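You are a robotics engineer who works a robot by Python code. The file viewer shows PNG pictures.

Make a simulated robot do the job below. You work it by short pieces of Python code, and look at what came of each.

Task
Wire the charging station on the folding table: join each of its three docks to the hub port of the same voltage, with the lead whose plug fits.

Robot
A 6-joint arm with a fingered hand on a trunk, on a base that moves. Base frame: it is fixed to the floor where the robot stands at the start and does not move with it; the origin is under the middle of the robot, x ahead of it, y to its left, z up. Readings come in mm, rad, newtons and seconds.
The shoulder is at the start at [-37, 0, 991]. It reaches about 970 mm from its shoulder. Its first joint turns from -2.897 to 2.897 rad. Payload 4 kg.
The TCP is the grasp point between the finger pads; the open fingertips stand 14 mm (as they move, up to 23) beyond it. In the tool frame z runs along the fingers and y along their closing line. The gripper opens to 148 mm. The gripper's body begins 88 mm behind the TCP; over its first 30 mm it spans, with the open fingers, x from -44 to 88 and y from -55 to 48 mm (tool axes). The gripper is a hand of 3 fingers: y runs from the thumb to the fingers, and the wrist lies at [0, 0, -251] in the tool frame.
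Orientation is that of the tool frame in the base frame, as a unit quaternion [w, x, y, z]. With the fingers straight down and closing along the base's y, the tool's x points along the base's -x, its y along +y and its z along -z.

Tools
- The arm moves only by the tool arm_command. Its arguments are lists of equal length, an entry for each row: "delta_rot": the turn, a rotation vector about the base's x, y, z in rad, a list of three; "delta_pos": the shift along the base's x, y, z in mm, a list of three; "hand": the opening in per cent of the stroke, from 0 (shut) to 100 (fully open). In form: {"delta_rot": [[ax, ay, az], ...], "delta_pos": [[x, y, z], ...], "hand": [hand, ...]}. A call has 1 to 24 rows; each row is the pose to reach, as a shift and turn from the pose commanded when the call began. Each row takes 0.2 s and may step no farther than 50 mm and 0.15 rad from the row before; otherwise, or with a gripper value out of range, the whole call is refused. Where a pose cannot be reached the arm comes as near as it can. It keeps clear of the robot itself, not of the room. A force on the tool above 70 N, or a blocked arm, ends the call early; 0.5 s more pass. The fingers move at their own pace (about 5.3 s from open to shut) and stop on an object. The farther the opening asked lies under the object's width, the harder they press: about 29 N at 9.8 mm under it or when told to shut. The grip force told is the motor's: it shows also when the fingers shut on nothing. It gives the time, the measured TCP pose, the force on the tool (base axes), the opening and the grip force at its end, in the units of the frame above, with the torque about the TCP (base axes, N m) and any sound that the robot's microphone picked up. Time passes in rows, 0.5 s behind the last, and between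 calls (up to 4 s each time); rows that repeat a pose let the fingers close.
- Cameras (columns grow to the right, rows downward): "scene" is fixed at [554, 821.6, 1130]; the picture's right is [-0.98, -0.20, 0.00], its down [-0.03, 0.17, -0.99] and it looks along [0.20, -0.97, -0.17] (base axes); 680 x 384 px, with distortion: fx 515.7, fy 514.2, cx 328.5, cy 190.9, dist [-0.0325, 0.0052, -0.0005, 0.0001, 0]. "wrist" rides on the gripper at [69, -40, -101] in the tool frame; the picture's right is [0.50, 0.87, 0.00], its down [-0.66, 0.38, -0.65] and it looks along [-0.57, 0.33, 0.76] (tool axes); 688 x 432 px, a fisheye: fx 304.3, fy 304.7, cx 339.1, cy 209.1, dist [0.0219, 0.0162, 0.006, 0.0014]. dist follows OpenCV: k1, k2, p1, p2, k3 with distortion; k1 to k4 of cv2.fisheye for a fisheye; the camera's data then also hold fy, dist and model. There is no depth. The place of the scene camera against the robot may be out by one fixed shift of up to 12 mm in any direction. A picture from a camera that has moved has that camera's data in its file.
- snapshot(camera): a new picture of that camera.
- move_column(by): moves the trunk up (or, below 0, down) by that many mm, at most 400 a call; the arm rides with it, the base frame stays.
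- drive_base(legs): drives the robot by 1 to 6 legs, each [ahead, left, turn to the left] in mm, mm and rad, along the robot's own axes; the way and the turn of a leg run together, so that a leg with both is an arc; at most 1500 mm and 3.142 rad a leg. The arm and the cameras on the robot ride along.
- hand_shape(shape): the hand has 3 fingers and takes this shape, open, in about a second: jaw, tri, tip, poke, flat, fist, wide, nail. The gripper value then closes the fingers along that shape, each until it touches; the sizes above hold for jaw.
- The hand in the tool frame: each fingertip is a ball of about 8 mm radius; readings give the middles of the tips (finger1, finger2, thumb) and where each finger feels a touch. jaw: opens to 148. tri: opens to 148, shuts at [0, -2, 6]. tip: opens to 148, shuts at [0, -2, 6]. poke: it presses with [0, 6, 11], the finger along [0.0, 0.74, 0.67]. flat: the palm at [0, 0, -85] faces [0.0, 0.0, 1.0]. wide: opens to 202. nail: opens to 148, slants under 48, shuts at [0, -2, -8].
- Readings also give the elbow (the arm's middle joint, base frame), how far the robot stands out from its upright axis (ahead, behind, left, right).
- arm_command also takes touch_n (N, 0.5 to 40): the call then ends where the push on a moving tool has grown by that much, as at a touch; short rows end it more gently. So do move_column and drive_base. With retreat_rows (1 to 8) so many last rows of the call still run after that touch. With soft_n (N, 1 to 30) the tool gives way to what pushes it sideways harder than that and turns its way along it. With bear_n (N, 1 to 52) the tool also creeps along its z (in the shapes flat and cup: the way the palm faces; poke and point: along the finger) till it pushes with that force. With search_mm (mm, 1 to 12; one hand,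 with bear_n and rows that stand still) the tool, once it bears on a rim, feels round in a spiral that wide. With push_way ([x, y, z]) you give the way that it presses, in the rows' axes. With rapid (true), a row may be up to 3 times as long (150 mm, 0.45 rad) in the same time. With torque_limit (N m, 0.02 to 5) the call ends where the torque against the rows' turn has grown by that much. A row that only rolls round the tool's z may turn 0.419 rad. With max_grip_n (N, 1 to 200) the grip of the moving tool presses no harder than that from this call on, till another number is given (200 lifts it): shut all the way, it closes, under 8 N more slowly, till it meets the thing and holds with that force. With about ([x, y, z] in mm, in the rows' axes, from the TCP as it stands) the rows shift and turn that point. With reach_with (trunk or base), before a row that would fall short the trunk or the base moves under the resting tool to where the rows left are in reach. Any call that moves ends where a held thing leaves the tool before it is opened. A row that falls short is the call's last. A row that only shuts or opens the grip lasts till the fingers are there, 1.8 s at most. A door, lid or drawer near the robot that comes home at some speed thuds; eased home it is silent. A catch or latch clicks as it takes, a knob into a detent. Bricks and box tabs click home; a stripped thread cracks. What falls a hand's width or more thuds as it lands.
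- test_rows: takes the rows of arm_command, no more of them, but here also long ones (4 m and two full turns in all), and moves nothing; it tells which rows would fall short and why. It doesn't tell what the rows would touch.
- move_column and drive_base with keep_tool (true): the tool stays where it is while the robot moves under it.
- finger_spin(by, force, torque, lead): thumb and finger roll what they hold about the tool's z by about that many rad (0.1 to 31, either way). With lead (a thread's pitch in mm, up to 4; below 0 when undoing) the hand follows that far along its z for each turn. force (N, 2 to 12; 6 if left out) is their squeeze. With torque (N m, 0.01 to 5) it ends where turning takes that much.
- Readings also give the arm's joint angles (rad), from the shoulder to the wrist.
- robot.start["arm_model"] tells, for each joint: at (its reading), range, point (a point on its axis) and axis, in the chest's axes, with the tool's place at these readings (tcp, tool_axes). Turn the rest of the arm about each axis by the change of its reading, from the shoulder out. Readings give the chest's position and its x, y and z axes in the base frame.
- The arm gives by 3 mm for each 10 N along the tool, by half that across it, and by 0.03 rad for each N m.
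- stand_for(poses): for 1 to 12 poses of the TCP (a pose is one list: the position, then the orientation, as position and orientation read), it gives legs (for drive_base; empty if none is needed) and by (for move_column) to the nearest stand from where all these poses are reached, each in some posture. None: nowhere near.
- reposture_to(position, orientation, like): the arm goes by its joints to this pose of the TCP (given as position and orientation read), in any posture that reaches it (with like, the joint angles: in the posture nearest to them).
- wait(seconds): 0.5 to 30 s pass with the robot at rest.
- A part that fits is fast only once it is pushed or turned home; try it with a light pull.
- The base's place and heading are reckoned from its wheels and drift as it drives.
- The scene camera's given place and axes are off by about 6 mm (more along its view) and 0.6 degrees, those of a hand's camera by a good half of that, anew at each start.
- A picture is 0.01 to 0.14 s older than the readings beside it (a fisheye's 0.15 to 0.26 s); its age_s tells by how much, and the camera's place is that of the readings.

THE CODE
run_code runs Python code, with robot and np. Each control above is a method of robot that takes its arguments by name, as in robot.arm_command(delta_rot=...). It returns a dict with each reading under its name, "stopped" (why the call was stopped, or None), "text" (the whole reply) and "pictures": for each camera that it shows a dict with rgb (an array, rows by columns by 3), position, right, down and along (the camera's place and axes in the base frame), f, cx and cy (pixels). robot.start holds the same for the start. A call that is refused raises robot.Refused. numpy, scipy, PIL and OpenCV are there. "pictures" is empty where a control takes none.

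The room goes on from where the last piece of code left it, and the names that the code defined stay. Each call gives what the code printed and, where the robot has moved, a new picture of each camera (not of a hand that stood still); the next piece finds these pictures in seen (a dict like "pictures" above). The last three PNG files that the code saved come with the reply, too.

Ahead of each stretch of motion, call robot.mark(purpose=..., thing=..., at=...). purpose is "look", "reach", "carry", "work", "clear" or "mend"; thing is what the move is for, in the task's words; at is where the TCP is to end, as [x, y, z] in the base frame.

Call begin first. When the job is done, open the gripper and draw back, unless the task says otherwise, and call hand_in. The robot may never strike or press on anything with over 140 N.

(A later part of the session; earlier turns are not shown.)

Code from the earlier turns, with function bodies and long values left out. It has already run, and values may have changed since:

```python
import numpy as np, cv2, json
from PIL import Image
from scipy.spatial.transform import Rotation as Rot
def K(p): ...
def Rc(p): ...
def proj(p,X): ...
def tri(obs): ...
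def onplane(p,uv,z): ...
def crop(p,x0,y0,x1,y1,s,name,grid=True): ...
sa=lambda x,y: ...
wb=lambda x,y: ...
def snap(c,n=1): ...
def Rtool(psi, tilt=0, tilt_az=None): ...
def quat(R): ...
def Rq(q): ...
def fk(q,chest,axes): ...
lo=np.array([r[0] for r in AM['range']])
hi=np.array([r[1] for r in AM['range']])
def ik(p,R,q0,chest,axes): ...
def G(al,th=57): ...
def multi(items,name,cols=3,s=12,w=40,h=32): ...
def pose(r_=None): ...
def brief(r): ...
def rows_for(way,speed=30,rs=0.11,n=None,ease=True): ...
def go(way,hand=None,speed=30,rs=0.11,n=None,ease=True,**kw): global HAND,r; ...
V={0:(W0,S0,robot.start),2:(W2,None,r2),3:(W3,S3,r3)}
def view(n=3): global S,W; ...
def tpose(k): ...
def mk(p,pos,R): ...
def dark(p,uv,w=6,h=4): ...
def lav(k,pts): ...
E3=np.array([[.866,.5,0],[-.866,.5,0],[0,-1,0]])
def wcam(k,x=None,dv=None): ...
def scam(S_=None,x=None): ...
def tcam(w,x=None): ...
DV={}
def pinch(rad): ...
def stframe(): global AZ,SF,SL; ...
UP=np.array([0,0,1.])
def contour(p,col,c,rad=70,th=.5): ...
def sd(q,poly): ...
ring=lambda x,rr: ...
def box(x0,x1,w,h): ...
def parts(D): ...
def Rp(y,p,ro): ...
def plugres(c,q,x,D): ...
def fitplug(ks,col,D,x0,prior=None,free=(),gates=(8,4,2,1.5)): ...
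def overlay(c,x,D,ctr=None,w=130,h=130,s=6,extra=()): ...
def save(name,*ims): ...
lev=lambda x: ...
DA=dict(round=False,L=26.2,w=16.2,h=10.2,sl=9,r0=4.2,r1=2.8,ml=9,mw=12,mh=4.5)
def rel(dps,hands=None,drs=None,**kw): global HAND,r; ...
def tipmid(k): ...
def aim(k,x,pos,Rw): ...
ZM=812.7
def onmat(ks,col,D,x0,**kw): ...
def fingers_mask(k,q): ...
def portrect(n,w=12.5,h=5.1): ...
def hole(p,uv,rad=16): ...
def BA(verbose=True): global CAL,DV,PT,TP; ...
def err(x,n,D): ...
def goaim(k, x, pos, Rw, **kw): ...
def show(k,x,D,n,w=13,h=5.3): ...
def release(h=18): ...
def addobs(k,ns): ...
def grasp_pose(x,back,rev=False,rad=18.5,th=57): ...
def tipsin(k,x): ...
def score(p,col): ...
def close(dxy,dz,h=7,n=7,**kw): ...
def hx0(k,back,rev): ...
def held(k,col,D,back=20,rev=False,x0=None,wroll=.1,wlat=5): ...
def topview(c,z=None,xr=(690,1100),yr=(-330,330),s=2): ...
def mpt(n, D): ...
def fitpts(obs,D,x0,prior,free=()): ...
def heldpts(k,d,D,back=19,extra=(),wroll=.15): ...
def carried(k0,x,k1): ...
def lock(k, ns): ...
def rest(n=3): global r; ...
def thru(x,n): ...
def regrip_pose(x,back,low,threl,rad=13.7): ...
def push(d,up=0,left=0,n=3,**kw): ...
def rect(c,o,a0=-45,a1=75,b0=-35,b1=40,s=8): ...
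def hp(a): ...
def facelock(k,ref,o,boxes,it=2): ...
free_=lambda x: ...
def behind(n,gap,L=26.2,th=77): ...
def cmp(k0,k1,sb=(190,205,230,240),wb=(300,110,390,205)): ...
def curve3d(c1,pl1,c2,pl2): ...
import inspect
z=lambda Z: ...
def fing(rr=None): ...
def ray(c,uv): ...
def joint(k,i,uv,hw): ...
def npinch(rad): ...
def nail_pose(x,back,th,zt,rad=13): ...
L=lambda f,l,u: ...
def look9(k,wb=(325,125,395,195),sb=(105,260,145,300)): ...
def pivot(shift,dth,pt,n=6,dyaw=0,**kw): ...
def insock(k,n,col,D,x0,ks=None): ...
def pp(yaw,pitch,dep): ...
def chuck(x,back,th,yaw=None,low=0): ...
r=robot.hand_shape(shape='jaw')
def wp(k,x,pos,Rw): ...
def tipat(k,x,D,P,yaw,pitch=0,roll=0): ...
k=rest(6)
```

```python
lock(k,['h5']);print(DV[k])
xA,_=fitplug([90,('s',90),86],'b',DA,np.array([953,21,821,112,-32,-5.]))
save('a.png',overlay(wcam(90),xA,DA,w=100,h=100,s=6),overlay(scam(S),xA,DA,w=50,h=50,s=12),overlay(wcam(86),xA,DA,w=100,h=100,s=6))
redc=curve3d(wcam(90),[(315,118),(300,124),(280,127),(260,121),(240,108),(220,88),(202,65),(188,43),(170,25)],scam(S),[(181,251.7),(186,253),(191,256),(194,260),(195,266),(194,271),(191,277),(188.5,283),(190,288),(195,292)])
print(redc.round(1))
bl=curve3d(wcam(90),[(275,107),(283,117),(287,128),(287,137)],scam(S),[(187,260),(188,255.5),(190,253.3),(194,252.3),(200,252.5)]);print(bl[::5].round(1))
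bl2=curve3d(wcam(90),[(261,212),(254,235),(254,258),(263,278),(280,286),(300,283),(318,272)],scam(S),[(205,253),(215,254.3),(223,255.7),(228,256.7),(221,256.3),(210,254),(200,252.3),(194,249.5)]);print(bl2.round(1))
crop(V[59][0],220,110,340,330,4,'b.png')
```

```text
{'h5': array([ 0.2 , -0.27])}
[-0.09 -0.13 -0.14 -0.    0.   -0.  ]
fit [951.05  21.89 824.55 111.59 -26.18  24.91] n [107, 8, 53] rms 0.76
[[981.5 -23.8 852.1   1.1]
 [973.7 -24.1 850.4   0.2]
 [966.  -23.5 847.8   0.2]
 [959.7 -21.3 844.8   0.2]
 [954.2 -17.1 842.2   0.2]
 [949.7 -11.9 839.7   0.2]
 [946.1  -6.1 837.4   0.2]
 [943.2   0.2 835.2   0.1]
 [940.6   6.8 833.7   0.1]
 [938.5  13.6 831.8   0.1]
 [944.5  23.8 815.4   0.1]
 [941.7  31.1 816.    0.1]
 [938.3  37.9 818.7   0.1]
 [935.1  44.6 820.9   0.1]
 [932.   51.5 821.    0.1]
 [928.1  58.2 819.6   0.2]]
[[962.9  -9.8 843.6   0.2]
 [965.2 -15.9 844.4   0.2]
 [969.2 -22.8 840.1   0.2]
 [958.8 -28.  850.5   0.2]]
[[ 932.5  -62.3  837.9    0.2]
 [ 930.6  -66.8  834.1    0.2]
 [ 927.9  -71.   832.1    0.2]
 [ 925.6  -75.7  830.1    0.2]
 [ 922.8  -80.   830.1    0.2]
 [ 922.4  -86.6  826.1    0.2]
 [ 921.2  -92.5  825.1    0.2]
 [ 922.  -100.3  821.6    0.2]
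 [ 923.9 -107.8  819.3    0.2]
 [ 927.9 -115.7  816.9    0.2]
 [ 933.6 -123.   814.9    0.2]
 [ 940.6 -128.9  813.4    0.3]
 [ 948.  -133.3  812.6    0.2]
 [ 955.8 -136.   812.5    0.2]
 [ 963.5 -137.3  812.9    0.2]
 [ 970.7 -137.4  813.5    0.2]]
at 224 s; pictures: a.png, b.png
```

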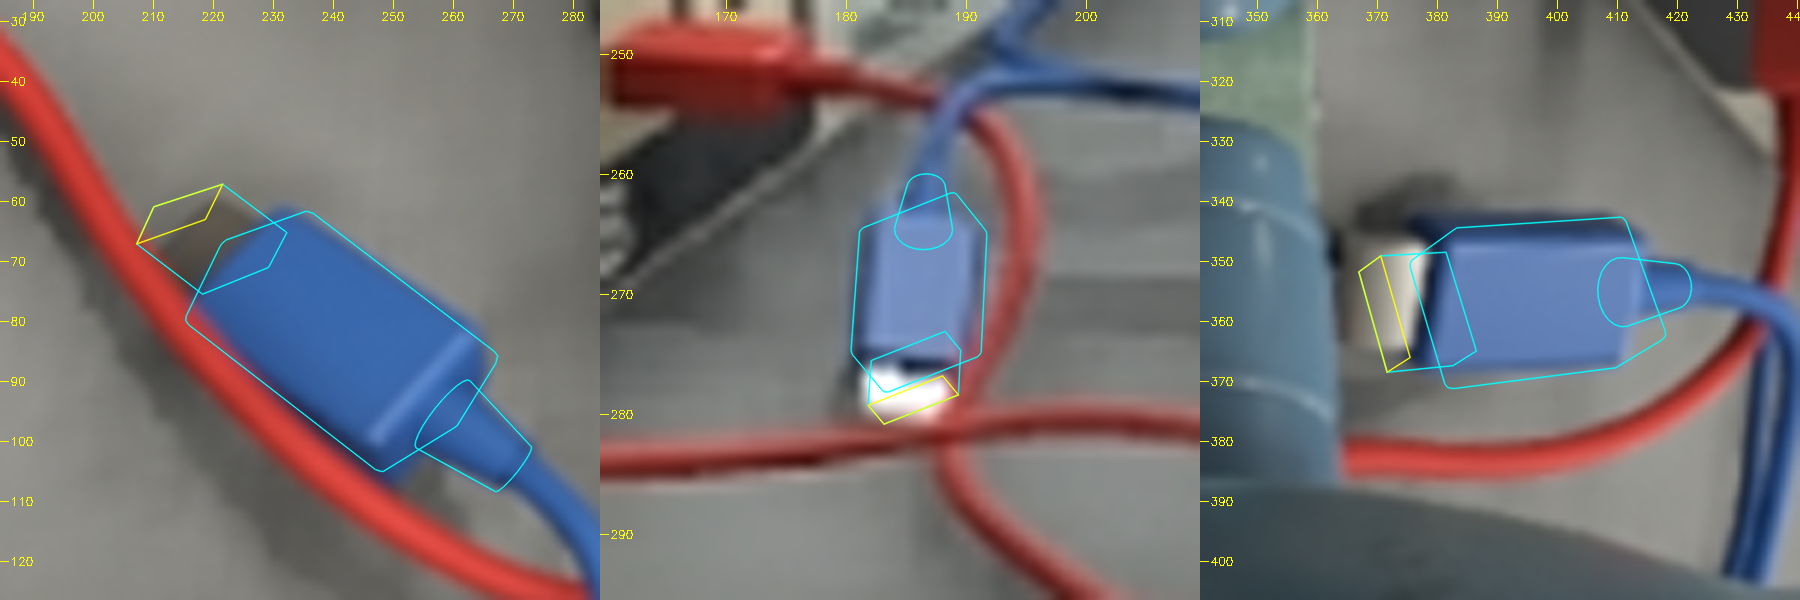

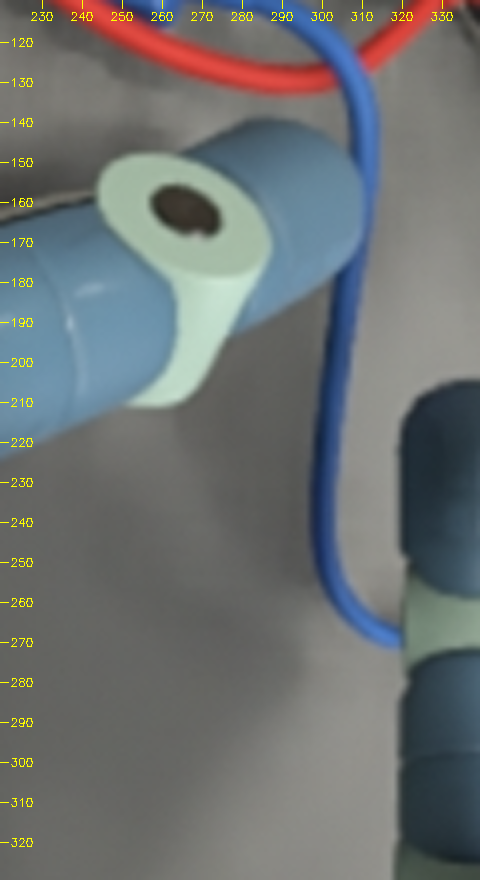

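```python
xA,_=fitpts([(wcam(90),dict(FLT=(218.5,76.5),FRT=(233,62),RRT=(261.5,82.5),RLT=(246.5,100))),(scam(S),dict(FRT=(182.3,274.3),FLT=(189.5,275),RRT=(183.3,263),RLT=(190.7,264))),(wcam(86),dict(FRT=(382,347),FLT=(382.5,367.5),RRT=(414,346),RLT=(411,367)))],DA,np.array([953,21,821,112,-32,-5.]),lambda x:[0])
save('a.png',overlay(wcam(90),xA,DA,w=100,h=100,s=6),overlay(scam(S),xA,DA,w=50,h=50,s=12),overlay(wcam(86),xA,DA,w=100,h=100,s=6))
r2=curve3d(wcam(90),[(300,124),(280,127),(260,121),(240,108),(220,88),(202,65)],wcam(86),[(439,330),(436,350),(428,367),(412,379),(390,383.5),(366,382.5),(350,382)]);print(r2.round(1))
Rw=Rp(*xA[3:]);print(((r2[:,:3]-xA[:3])@Rw).round(1))
print([ (j['range']) for j in robot.start['arm_model']['joints']] if 'joints' in robot.start['arm_model'] else robot.start['arm_model'].keys())
```

```text
fit [952.35  20.88 820.53 108.07 -33.07  -9.26] res [-3.2  0.   0.8 -0.8  3.6  0.8  0.6 -0.2 -1.3  0.7  0.7  0.5 -0.9  0.5  0.7 -0.   0.7 -0.7 -2.1  1.6 -0.4  0.1  0.6  0.7  0. ]
[[973.4 -24.3 847.8   0.2]
 [967.5 -24.  846.8   0.2]
 [962.5 -22.7 845.7   0.2]
 [958.2 -20.6 844.5   0.2]
 [954.4 -17.9 843.3   0.1]
 [951.1 -14.7 842.1   0.2]
 [948.2 -11.2 840.9   0.1]
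 [945.6  -7.5 839.7   0.1]
 [943.4  -3.7 838.8   0. ]
 [941.4   0.3 837.9   0. ]
 [939.6   4.4 837.    0. ]
 [938.    8.7 836.2   0. ]
 [936.5  12.9 835.5   0.1]
 [935.2  17.3 834.8   0.1]
 [933.9  21.7 834.2   0. ]
 [932.8  26.1 833.4   0. ]]
[[-56.3  -5.2  -5. ]
 [-54.    0.1  -3.9]
 [-51.1   4.3  -2.6]
 [-47.6   7.6  -1.2]
 [-43.8  10.2   0.3]
 [-39.8  12.1   1.8]
 [-35.6  13.5   3.4]
 [-31.3  14.6   4.9]
 [-27.2  15.3   6.6]
 [-23.   15.7   8.3]
 [-18.8  15.8  10.1]
 [-14.6  15.7  11.9]
 [-10.4  15.5  13.8]
 [ -6.2  15.1  15.7]
 [ -2.1  14.6  17.6]
 [  2.2  14.   19.3]]
dict_keys(['at', 'range', 'point', 'axis', 'slides', 'tcp', 'tool_axes'])
at 224 s; pictures: a.png
```

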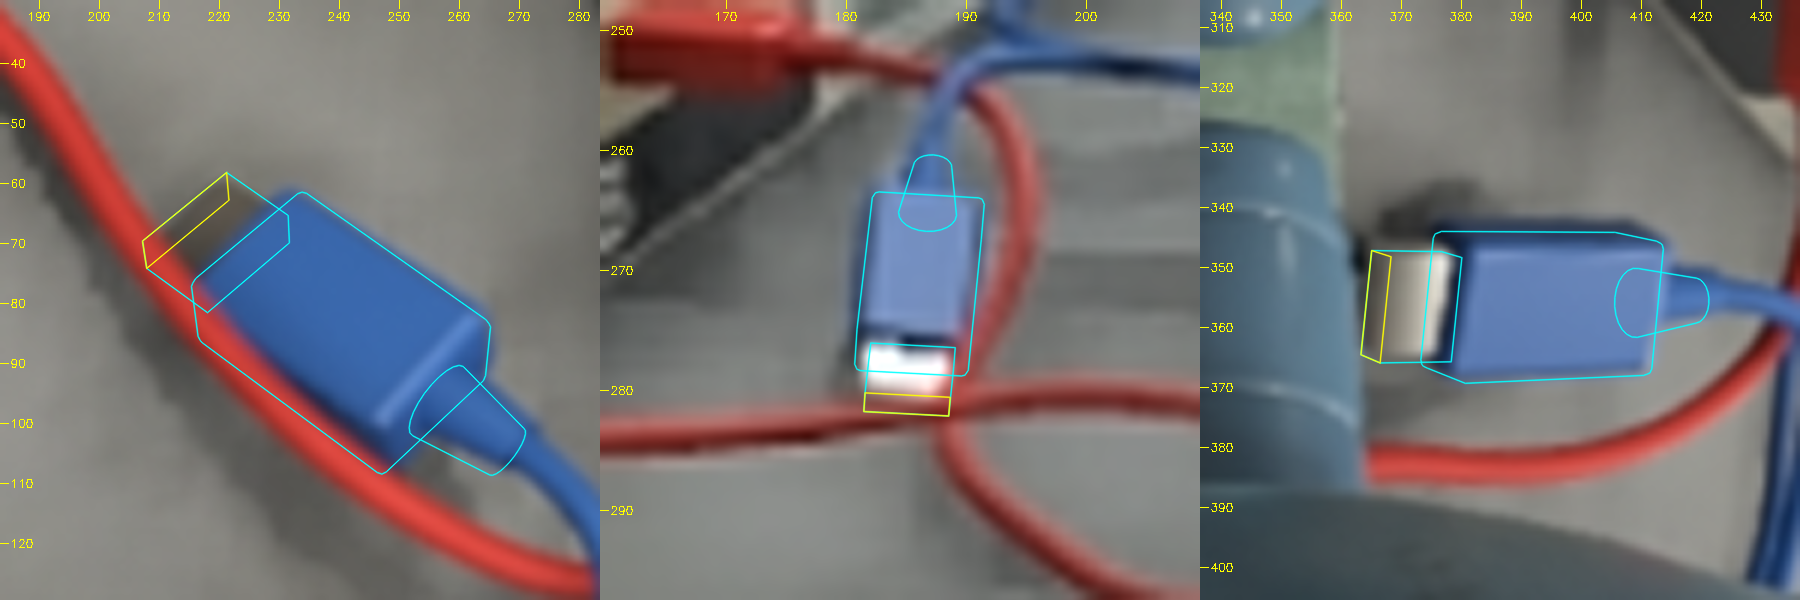

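```python
def handpts(p,R,rad=21.):
    d=rad-18.3;J=[(rad,6,7.5),(35.5+d,-10.4,8.5),(49.3+.7*d,-40.3,10),(33,-88,12)];out={}
    for i,nm in enumerate(['f1','f2','th']):
        pts=[]
        for a,b in zip(J,J[1:]):
            for s in np.linspace(0,1,9):
                q=np.array(a)*(1-s)+np.array(b)*s;pts.append(np.r_[p+R@(E3[i]*q[0]+[0,0,q[1]]),q[2]])
        out[nm]=np.array(pts)
    out['body']=np.array([np.r_[p+R@[0,0,z],50] for z in range(-125,-260,-15)]);out['cam']=np.array([np.r_[p+R@[72,-42,-110],24]])
    return out
def boxd(P,c,Rb,h):
    q=np.abs((P[:,:3]-c)@Rb)-h;return (np.linalg.norm(np.maximum(q,0),axis=1)+np.minimum(q.max(1),0)-P[:,3]).min()
RS=Rp(AZ,0,0)
OBS={'station':(PT['h9']+SF*48-SL*22+UP*4,RS,np.array([50,228,44.])),'redA':(PT['h9']-SF*13,RS,np.array([13,8.1,5.1])),'redrel':(PT['h9']-SF*31,RS,np.array([5,3.5,3.5])),'mat':(np.array([900,0,ZM-10]),np.eye(3),np.array([400,600,10.]))}
for nm,y in (('d9',0),('d12',0),('d5',0)): OBS['dev'+nm]=(PT[nm]+SF*50+UP*140,RS,np.array([30,30,95.]))
def clear(p,R,rad=21.,lim=25):
    H=handpts(p,R,rad);return {a+'-'+b:round(boxd(P,*o),1) for a,P in H.items() for b,o in OBS.items() if boxd(P,*o)<lim}
ch=np.array(r['chest position'] if 'chest position' in r else r['chest_position']);ax=np.array(r['chest axes'] if 'chest axes' in r else r['chest_axes']);q0=np.array(r['joint angles'] if 'joint angles' in r else r['joint_angles'])
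for threl in (50,57,65):
    p,R=regrip_pose(xA,19,0,threl,15.5);print(threl,p,clear(p,R))
    print(ik(p,R,np.array([.3,.5,0,1.9,-2,-.6,1.2]),ch,ax))
print(lo,hi)
```

```text
50 [954.05  10.57 838.79] {'f1-mat': np.float64(18.8), 'f2-station': np.float64(1.3), 'f2-redA': np.float64(4.8), 'f2-redrel': np.float64(10.8), 'f2-mat': np.float64(12.4), 'th-mat': np.float64(7.5)}
(array([ 0.15,  0.69,  0.  ,  1.55, -2.67, -0.83,  1.73]), np.float64(0.0001428333040976791))
57 [954.37   9.61 839.42] {'f1-mat': np.float64(22.1), 'f2-station': np.float64(-0.9), 'f2-redA': np.float64(0.7), 'f2-redrel': np.float64(8.3), 'f2-mat': np.float64(12.1), 'th-mat': np.float64(7.2)}
(array([ 0.19,  0.75,  0.  ,  1.47, -2.59, -0.97,  1.65]), np.float64(0.00010265914085096466))
65 [954.79   8.44 839.99] {'f2-station': np.float64(-3.1), 'f2-redA': np.float64(-4.3), 'f2-redrel': np.float64(6.3), 'f2-mat': np.float64(11.7), 'th-mat': np.float64(6.8), 'body-station': np.float64(18.1), 'body-devd12': np.float64(13.3)}
(array([ 0.23,  0.82,  0.  ,  1.37, -2.52, -1.13,  1.59]), np.float64(9.087399164592647e-05))
[-2.86 -1.47 -0.    0.03 -2.86 -2.01 -3.  ] [2.86 2.06 0.   2.57 2.86 2.01 3.  ]
at 224 s; pictures: none, as the robot has not moved
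```

```python
def gp(x,back,low,threl,dyaw=0,droll=0,rad=15.5,lat=0):
    Rw=Rp(*x[3:6]);Rg=Rw@Rp(dyaw,0,droll)@G(0,threl);return x[:3]+Rw@[-back,lat,low]-Rg@pinch(rad),Rg
for threl in (50,55):
  for dyaw in (-10,-5,0,5):
    for droll in (0,-5,-10):
        p,R=gp(xA,19,0,threl,dyaw,droll);c=clear(p,R,20,15);print(threl,dyaw,droll,{a:float(b) for a,b in c.items()})
xw,Dw=fitpts([(wcam(90),dict(FLT=(218.5,76.5),FRT=(233,62),RRT=(261.5,82.5),RLT=(246.5,100))),(scam(S),dict(FRT=(182.3,274.3),FLT=(189.5,275),RRT=(183.3,263),RLT=(190.7,264))),(wcam(86),dict(FRT=(382,347),FLT=(382.5,367.5),RRT=(414,346),RLT=(411,367)))],DA,xA,lambda x:[0],free=('w','L'))
```

```text
50 -10 0 {'f2-station': 8.5, 'f2-redA': -0.2, 'f2-redrel': 4.6, 'f2-mat': 14.0, 'th-mat': 6.1}
50 -10 -5 {'f2-station': 11.2, 'f2-redA': 2.2, 'f2-redrel': 6.9, 'th-mat': 4.9}
50 -10 -10 {'f2-station': 14.1, 'f2-redA': 4.8, 'f2-redrel': 9.1, 'th-mat': 3.7}
50 -5 0 {'f2-station': 5.0, 'f2-redA': 2.2, 'f2-redrel': 7.4, 'f2-mat': 13.2, 'th-mat': 6.9}
50 -5 -5 {'f2-station': 7.7, 'f2-redA': 4.5, 'f2-redrel': 9.4, 'f2-mat': 14.5, 'th-mat': 5.7}
50 -5 -10 {'f2-station': 10.6, 'f2-redA': 6.6, 'f2-redrel': 11.4, 'th-mat': 4.5}
50 0 0 {'f2-station': 1.9, 'f2-redA': 5.0, 'f2-redrel': 10.7, 'f2-mat': 12.4, 'th-mat': 7.7}
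50 0 -5 {'f2-station': 4.5, 'f2-redA': 7.1, 'f2-redrel': 12.3, 'f2-mat': 13.7, 'th-mat': 6.5}
50 0 -10 {'f2-station': 7.4, 'f2-redA': 9.1, 'f2-redrel': 14.0, 'f2-mat': 14.9, 'th-mat': 5.3}
50 5 0 {'f2-station': -0.8, 'f2-redA': 7.9, 'f2-redrel': 14.3, 'f2-mat': 11.6, 'th-mat': 8.6}
50 5 -5 {'f2-station': 1.8, 'f2-redA': 9.9, 'f2-mat': 12.8, 'th-mat': 7.4}
50 5 -10 {'f2-station': 4.6, 'f2-redA': 11.8, 'f2-mat': 14.1, 'th-mat': 6.2}
55 -10 0 {'f2-station': 7.2, 'f2-redA': -2.6, 'f2-redrel': 2.1, 'f2-mat': 13.8, 'th-mat': 5.9}
55 -10 -5 {'f2-station': 9.5, 'f2-redA': -0.3, 'f2-redrel': 4.6, 'th-mat': 4.7}
55 -10 -10 {'f2-station': 12.1, 'f2-redA': 2.3, 'f2-redrel': 6.8, 'th-mat': 3.6}
55 -5 0 {'f2-station': 3.6, 'f2-redA': -0.5, 'f2-redrel': 5.1, 'f2-mat': 13.0, 'th-mat': 6.7}
55 -5 -5 {'f2-station': 5.9, 'f2-redA': 2.0, 'f2-redrel': 7.0, 'f2-mat': 14.3, 'th-mat': 5.5}
55 -5 -10 {'f2-station': 8.5, 'f2-redA': 4.4, 'f2-redrel': 9.2, 'th-mat': 4.4}
55 0 0 {'f2-station': 0.4, 'f2-redA': 2.0, 'f2-redrel': 8.7, 'f2-mat': 12.2, 'th-mat': 7.5}
55 0 -5 {'f2-station': 2.7, 'f2-redA': 4.6, 'f2-redrel': 10.1, 'f2-mat': 13.5, 'th-mat': 6.3}
55 0 -10 {'f2-station': 5.2, 'f2-redA': 6.7, 'f2-redrel': 11.8, 'f2-mat': 14.7, 'th-mat': 5.2}
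55 5 0 {'f2-station': -2.4, 'f2-redA': 4.9, 'f2-redrel': 12.6, 'f2-mat': 11.4, 'th-mat': 8.4}
55 5 -5 {'f2-station': -0.2, 'f2-redA': 7.2, 'f2-redrel': 13.6, 'f2-mat': 12.7, 'th-mat': 7.2}
55 5 -10 {'f2-station': 2.3, 'f2-redA': 9.5, 'f2-redrel': 14.9, 'f2-mat': 13.9, 'th-mat': 6.0}
fit [952.73  20.29 820.95 108.03 -33.63 -12.09  14.62  24.69] res [-1.3  0.3  0.6  0.3  1.8  0.4  0.6 -1.6 -0.7  0.2  0.3  0.2 -0.5  0.6  0.2  0.4  1.7  0.6 -1.3  0.4 -0.9  1.4 -0.3 -0.4  0. ]
at 224 s; pictures: none, as the robot has not moved
```

```python
xA=np.array([952.5,20.7,820.8,108,-33.3,-11.]);Rw=Rp(*xA[3:])
pg,Rg=gp(xA,19,0,52,-2,-6);print(pg,Rw[:,2],clear(pg,Rg,20,15))
hov=pg+Rw[:,2]*28
def simpath(way,speed=25,rs=.11,rad=21):
    dp,dr=rows_for(way,speed,rs);p0,R0=pose();q=np.array(r['joint angles'])
    for a,b in zip(dp,dr):
        p=p0+a;R=Rot.from_rotvec(b).as_matrix()@R0;q,e=ik(p,R,q,np.array(r['chest position']),np.array(r['chest axes']))
        print(p.round(),q.round(2),round(e,1),{a:float(b) for a,b in clear(p,R,rad,15).items()})
    return dp,dr
way=[(np.array([928.,-5,898]),G(68,38)),(hov,Rg)]
dp,dr=simpath(way,15)
print(robot.test_rows(delta_pos=dp,delta_rot=dr,hand=[17.]*len(dp))['text'])
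```

```text
[953.07   9.67 839.02] [-0.35  0.45  0.82] {'f2-station': np.float64(6.4), 'f2-redA': np.float64(6.4), 'f2-redrel': np.float64(11.3), 'f2-mat': np.float64(14.9), 'th-mat': np.float64(5.8)}
[934. -48. 899.] [ 0.39  0.5   0.    2.23 -0.99 -0.86  1.35] 0.0 {}
[934. -44. 899.] [ 0.39  0.5   0.    2.2  -1.1  -0.83  1.39] 0.0 {}
[933. -39. 899.] [ 0.4   0.49  0.    2.16 -1.22 -0.81  1.45] 0.0 {}
[932. -35. 899.] [ 0.4   0.49  0.    2.12 -1.36 -0.79  1.52] 0.0 {}
[931. -29. 899.] [ 0.39  0.5   0.    2.07 -1.5  -0.79  1.6 ] 0.0 {}
[931. -24. 899.] [ 0.39  0.5   0.    2.01 -1.65 -0.79  1.68] 0.0 {}
[930. -19. 898.] [ 0.37  0.51  0.    1.96 -1.8  -0.8   1.76] 0.0 {}
[929. -13. 898.] [ 0.36  0.52  0.    1.9  -1.95 -0.83  1.84] 0.0 {}
[928.  -7. 898.] [ 0.34  0.54  0.    1.83 -2.08 -0.87  1.91] 0.0 {}
[929.  -3. 895.] [ 0.32  0.55  0.    1.79 -2.16 -0.88  1.89] 0.0 {}
[931.   0. 891.] [ 0.3   0.56  0.    1.77 -2.21 -0.87  1.84] 0.0 {}
[933.   4. 887.] [ 0.28  0.57  0.    1.75 -2.25 -0.86  1.79] 0.0 {}
[935.   7. 882.] [ 0.26  0.58  0.    1.74 -2.29 -0.85  1.74] 0.0 {}
[936.  10. 878.] [ 0.24  0.58  0.    1.72 -2.33 -0.84  1.69] 0.0 {}
[938.  13. 875.] [ 0.23  0.59  0.    1.71 -2.37 -0.83  1.65] 0.0 {}
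[940.  16. 871.] [ 0.21  0.59  0.    1.7  -2.41 -0.81  1.6 ] 0.0 {}
[941.  18. 868.] [ 0.19  0.6   0.    1.69 -2.44 -0.8   1.56] 0.0 {}
[942.  20. 865.] [ 0.18  0.6   0.    1.69 -2.47 -0.78  1.53] 0.0 {}
[943.  22. 862.] [ 0.17  0.6   0.    1.68 -2.5  -0.77  1.49] 0.0 {}
every row is in reach
fingertips at the last pose, as now bent (base frame): [[935.0, 45.0, 864.0], [967.0, 25.0, 859.0], [934.0, 9.0, 849.0]]
at 224 s; pictures: scene, wrist
```

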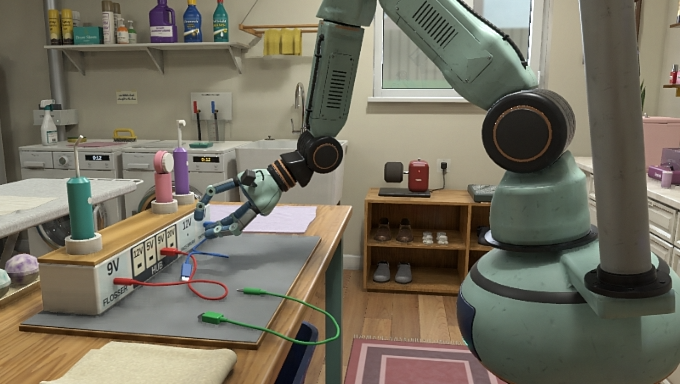

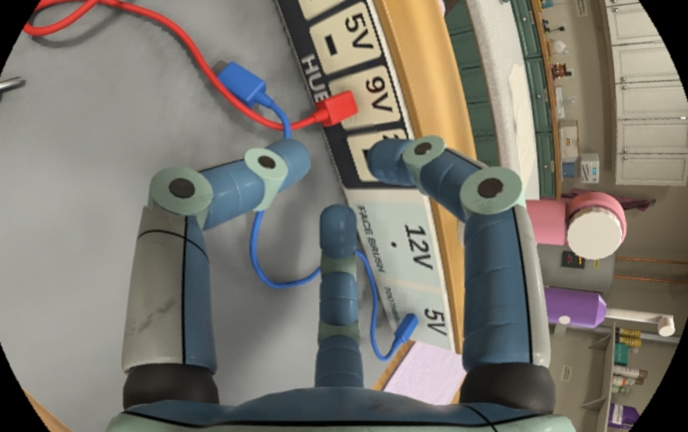

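```python
robot.mark(purpose='reach',thing='blue lead, hub plug',at=pg.tolist())
go(way,hand=17,speed=15)
k=rest(6);fing()
x,_=fitplug([k,90],'b',DA,xA,lambda x:[(x[5]+11)*.5,(x[4]+33.3)*.5]);tipsin(k,xA);tipsin(k,x)
save('a.png',overlay(wcam(k),xA,DA,w=140,h=140,s=6),overlay(scam(S),xA,DA,w=80,h=70,s=12))
```

```text
time: 227.8 | position: [945.0, 24.2, 862.7] | orientation: [-0.007, 0.267, 0.942, 0.203] | wrist_force: [0.2, -0.3, 0.9] | torque: [0.05, 0.0, 0.01] | grip_width: 24.4 | gripper_force: 0.0 | fingertips: [[17.0, 10.2, 6.1], [-18.0, 9.7, 5.9], [0.3, -20.3, 5.5]] | joint angles: [0.164, 0.599, 0.0, 1.688, -2.492, -0.763, 1.489] | joints allow a turn about the tool's z of: [1.396, -4.363]
time: 228.3 | position: [945.0, 24.1, 862.8] | orientation: [-0.006, 0.268, 0.942, 0.203] | wrist_force: [-0.2, -0.2, 0.9] | mean force: [0.22, -0.07, -0.35] | torque: [0.0, -0.01, 0.01] | grip_width: 24.4 | gripper_force: 0.0 | fingertips: [[17.0, 10.2, 6.1], [-18.0, 9.7, 5.9], [0.3, -20.3, 5.5]] | joint angles: [0.164, 0.599, 0.0, 1.688, -2.491, -0.763, 1.489]
view 91
w 24.4 F 0.0 rad [19.8 20.4 20.3] tz [6.1 5.9 5.5] Z [863.1 858.9 850.1] touch None
fit [951.31  20.66 824.31 102.27 -38.4  -37.62] n [20, 98] rms 1.40
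tips in plug frame [[-1.1, -0.0, 50.7], [-20.9, -18.8, 28.7], [-19.3, 16.1, 25.8]]
tips in plug frame [[-4.4, -19.2, 43.1], [-20.6, -28.1, 13.3], [-20.8, 5.2, 24.6]]
at 228 s; pictures: scene, wrist, a.png
```

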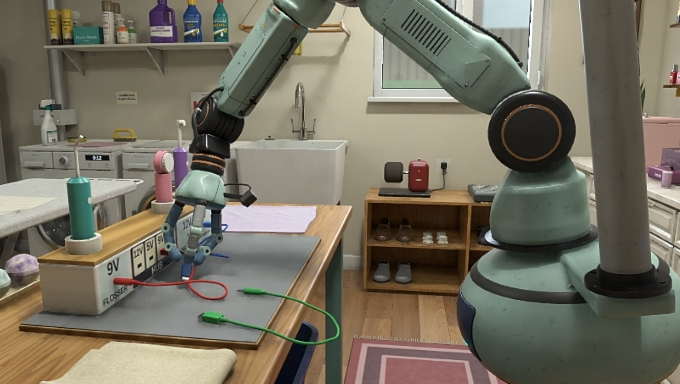

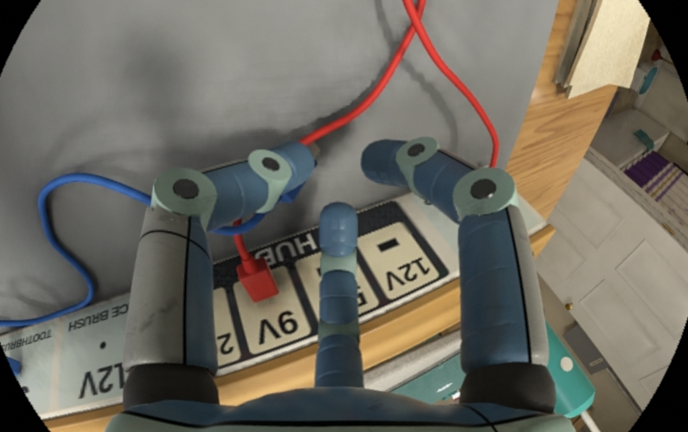

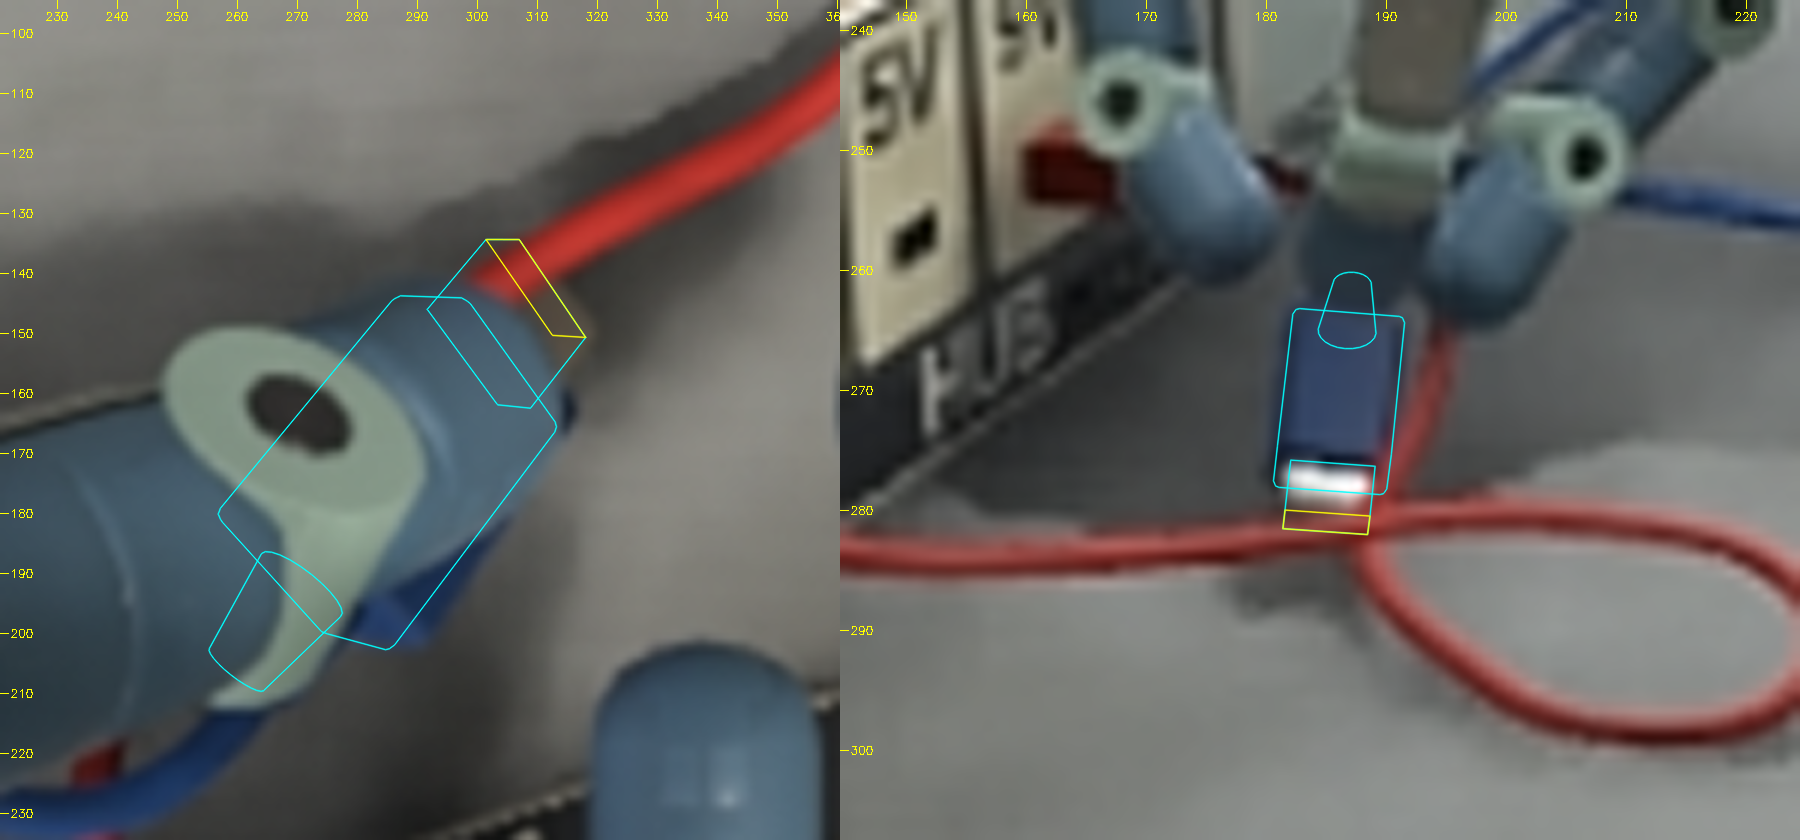

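```python
lock(k,['h12']);tipsin(k,xA)
steps=[(-2.5,-3.5),(-4.3,-8),(-3.8,-13),(-1.5,-17),(.4,-21.5),(1.,-25),(1.,-27)]
rel([Rw@[-.3,a,b] for a,b in steps],touch_n=3)
k=rest(6);fing()
x=xA;tipsin(k,xA)
save('a.png',overlay(wcam(k),xA,DA,w=140,h=140,s=6),overlay(scam(S),xA,DA,w=80,h=70,s=12))
```

```text
{'h12': array([ 1.82, -0.21])}
tips in plug frame [[-1.8, 0.3, 49.8], [-21.5, -18.5, 27.8], [-19.9, 16.5, 24.9]]
time: 230.1 | position: [954.1, 11.8, 840.5] | orientation: [-0.006, 0.268, 0.942, 0.203] | wrist_force: [-0.2, 0.1, 1.2] | torque: [-0.01, -0.01, -0.05] | grip_width: 25.2 | gripper_force: 0.1 | fingertips: [[17.0, 10.2, 6.1], [-18.0, 9.7, 5.9], [0.4, -21.1, 6.6]] | joint angles: [0.185, 0.66, 0.0, 1.639, -2.484, -0.763, 1.461] | joints allow a turn about the tool's z of: [1.396, -4.363]
time: 230.6 | position: [954.1, 11.8, 840.6] | orientation: [-0.006, 0.268, 0.942, 0.203] | wrist_force: [0.1, 0.5, 0.8] | mean force: [0.01, 0.62, 0.53] | torque: [0.0, -0.02, -0.04] | grip_width: 25.2 | gripper_force: 0.0 | fingertips: [[17.0, 10.2, 6.1], [-18.0, 9.7, 5.9], [0.4, -21.1, 6.6]] | joint angles: [0.183, 0.66, 0.0, 1.639, -2.484, -0.761, 1.461]
view 92
w 25.2 F 0.0 rad [19.8 20.4 21.1] tz [6.1 5.9 6.6] Z [840.9 836.7 826.6] touch None
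tips in plug frame [[-2.0, -0.6, 23.6], [-21.7, -19.5, 1.7], [-19.4, 16.2, -2.2]]
at 231 s; pictures: scene, wrist, a.png
```

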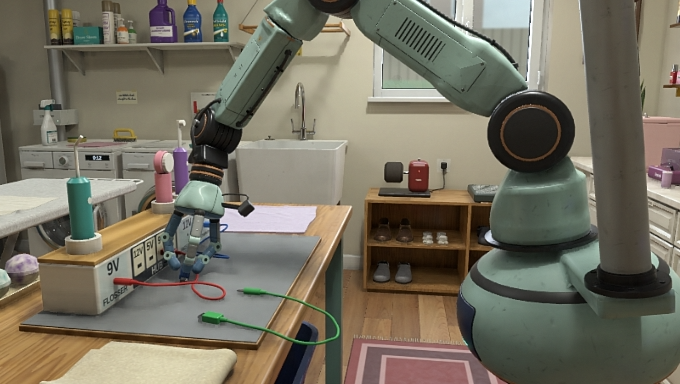

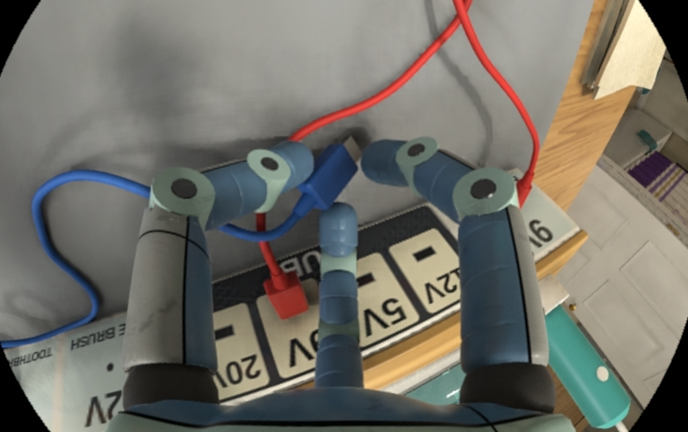

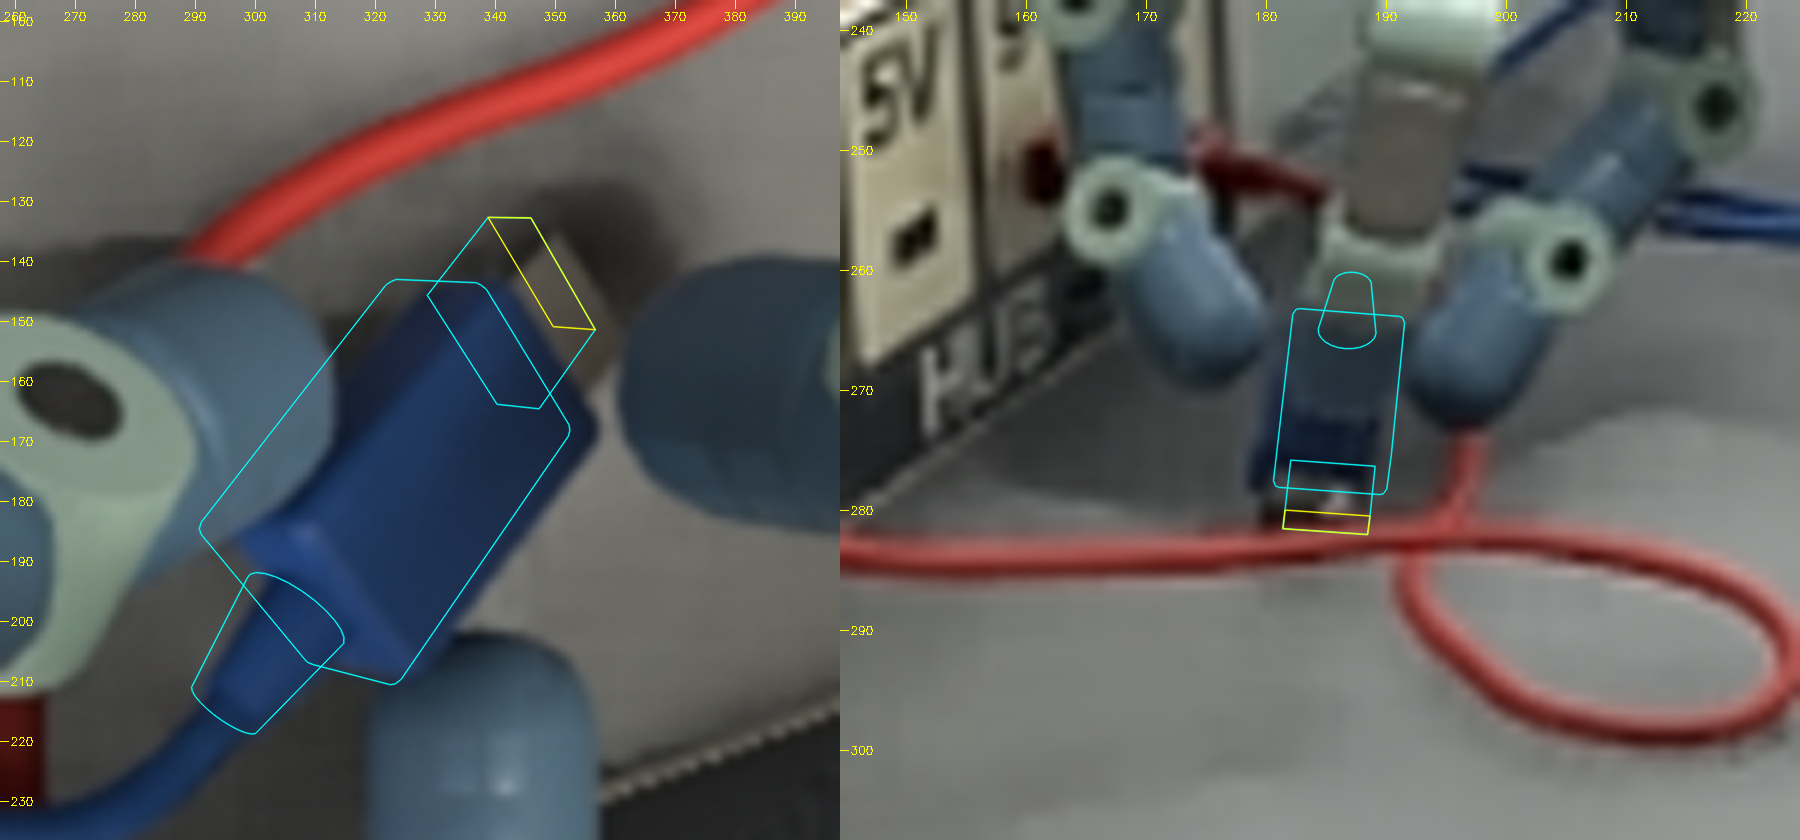

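```python
lock(k,['h12'])
DA2={**DA,'w':15.2,'L':25.5}
x,_=fitpts([(wcam(k),dict(FLT=(342,143.5),FRT=(357.5,168),RRT=(327.5,209),RLT=(309,184),RLB=(296.5,186),FLB=(328.5,143.5),MLT=(350,136))),(scam(S),dict(FRB=(179,278.3)))],DA2,xA,lambda x:[(x[:3]+Rp(*x[3:6])@[9,6,-2.2])[2]-ZM+.5]);tipsin(k,x)
save('a.png',overlay(wcam(k),x,DA2,w=140,h=140,s=6),overlay(scam(S),x,DA2,w=80,h=70,s=12))
p,R=tipmid(k);print(clear(p,R,20,15))
```

```text
{'h12': array([ 0.69, -0.7 ])}
fit [954.1   22.78 821.04 106.64 -31.67 -18.75] res [-0.2  1.1  0.2  0.   0.6 -0.9  0.   1.2 -0.3 -2.1 -0.4  2.   0.1 -1.4  0.3 -0.4  0.3]
tips in plug frame [[-3.0, -1.3, 22.9], [-22.8, -17.9, -0.8], [-21.6, 18.0, -0.3]]
{'f2-station': np.float64(5.2), 'f2-redA': np.float64(8.3), 'f2-redrel': np.float64(13.3), 'th-mat': np.float64(7.9)}
at 231 s; pictures: a.png
```

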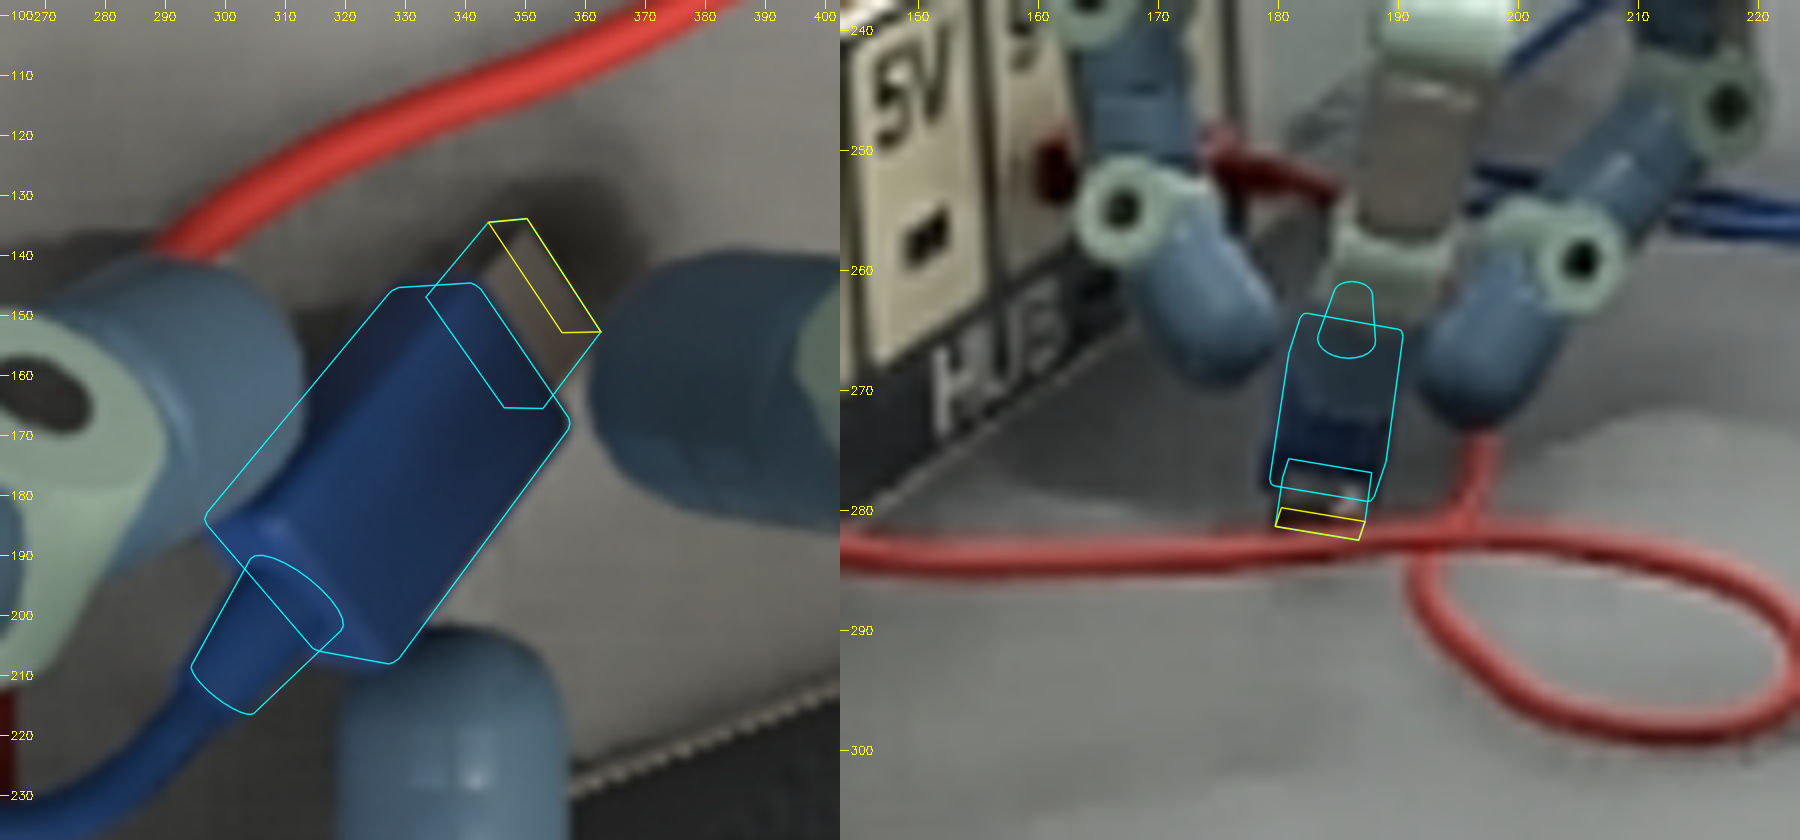

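```python
xA=x.copy();Rw=Rp(*xA[3:]);d=Rw@[1,0,-2.8]
rel([d*.6,d,d,d,d],[17,0,0,0,0],max_grip_n=7)
k=rest(6);fing()
save('a.png',overlay(wcam(k),xA,DA2,w=140,h=140,s=6),overlay(scam(S),xA,DA2,w=80,h=70,s=12));tipsin(k,xA)
```

```text
time: 232.1 | position: [953.6, 10.2, 838.7] | orientation: [-0.006, 0.268, 0.942, 0.203] | wrist_force: [-0.9, 0.8, 1.8] | mean force: [-0.41, -0.05, 1.29] | torque: [0.02, 0.05, -0.01] | grip_width: 14.7 | gripper_force: 6.1 | fingertips: [[5.9, 3.1, 5.4], [-14.6, 9.7, 4.2], [-0.3, -15.5, 6.2]] | touch: [[6.5, -0.9, 14.8], [-11.8, 3.5, 5.3], [-2.0, -11.5, 5.2]] | joint angles: [0.185, 0.668, 0.0, 1.634, -2.482, -0.761, 1.459] | joints allow a turn about the tool's z of: [1.571, -4.363]
time: 232.7 | position: [953.4, 10.1, 839.2] | orientation: [-0.006, 0.268, 0.941, 0.204] | wrist_force: [-0.4, 0.9, 2.2] | mean force: [-1.19, 0.7, 2.51] | torque: [0.09, 0.02, 0.0] | grip_width: 13.1 | gripper_force: 6.9 | fingertips: [[5.1, 3.0, 4.6], [-14.4, 9.5, 5.3], [-0.3, -15.5, 5.6]] | touch: [[5.0, 1.0, 14.1], [-10.3, 4.8, 5.3], [-3.3, -10.2, 6.2]] | joint angles: [0.185, 0.668, 0.0, 1.634, -2.48, -0.763, 1.457]
view 93
w 13.1 F 6.9 rad [ 5.9 17.2 15.5] tz [4.6 5.3 5.6] Z [836.7 836.2 828.1] touch [[2.0, 0.5, -9.5], [-3.0, 5.3, -1.3], [4.0, -4.5, 1.1]]
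tips in plug frame [[-12.2, 0.5, 11.9], [-20.5, -14.7, 0.7], [-20.1, 14.0, 0.6]]
at 233 s; pictures: scene, wrist, a.png
```

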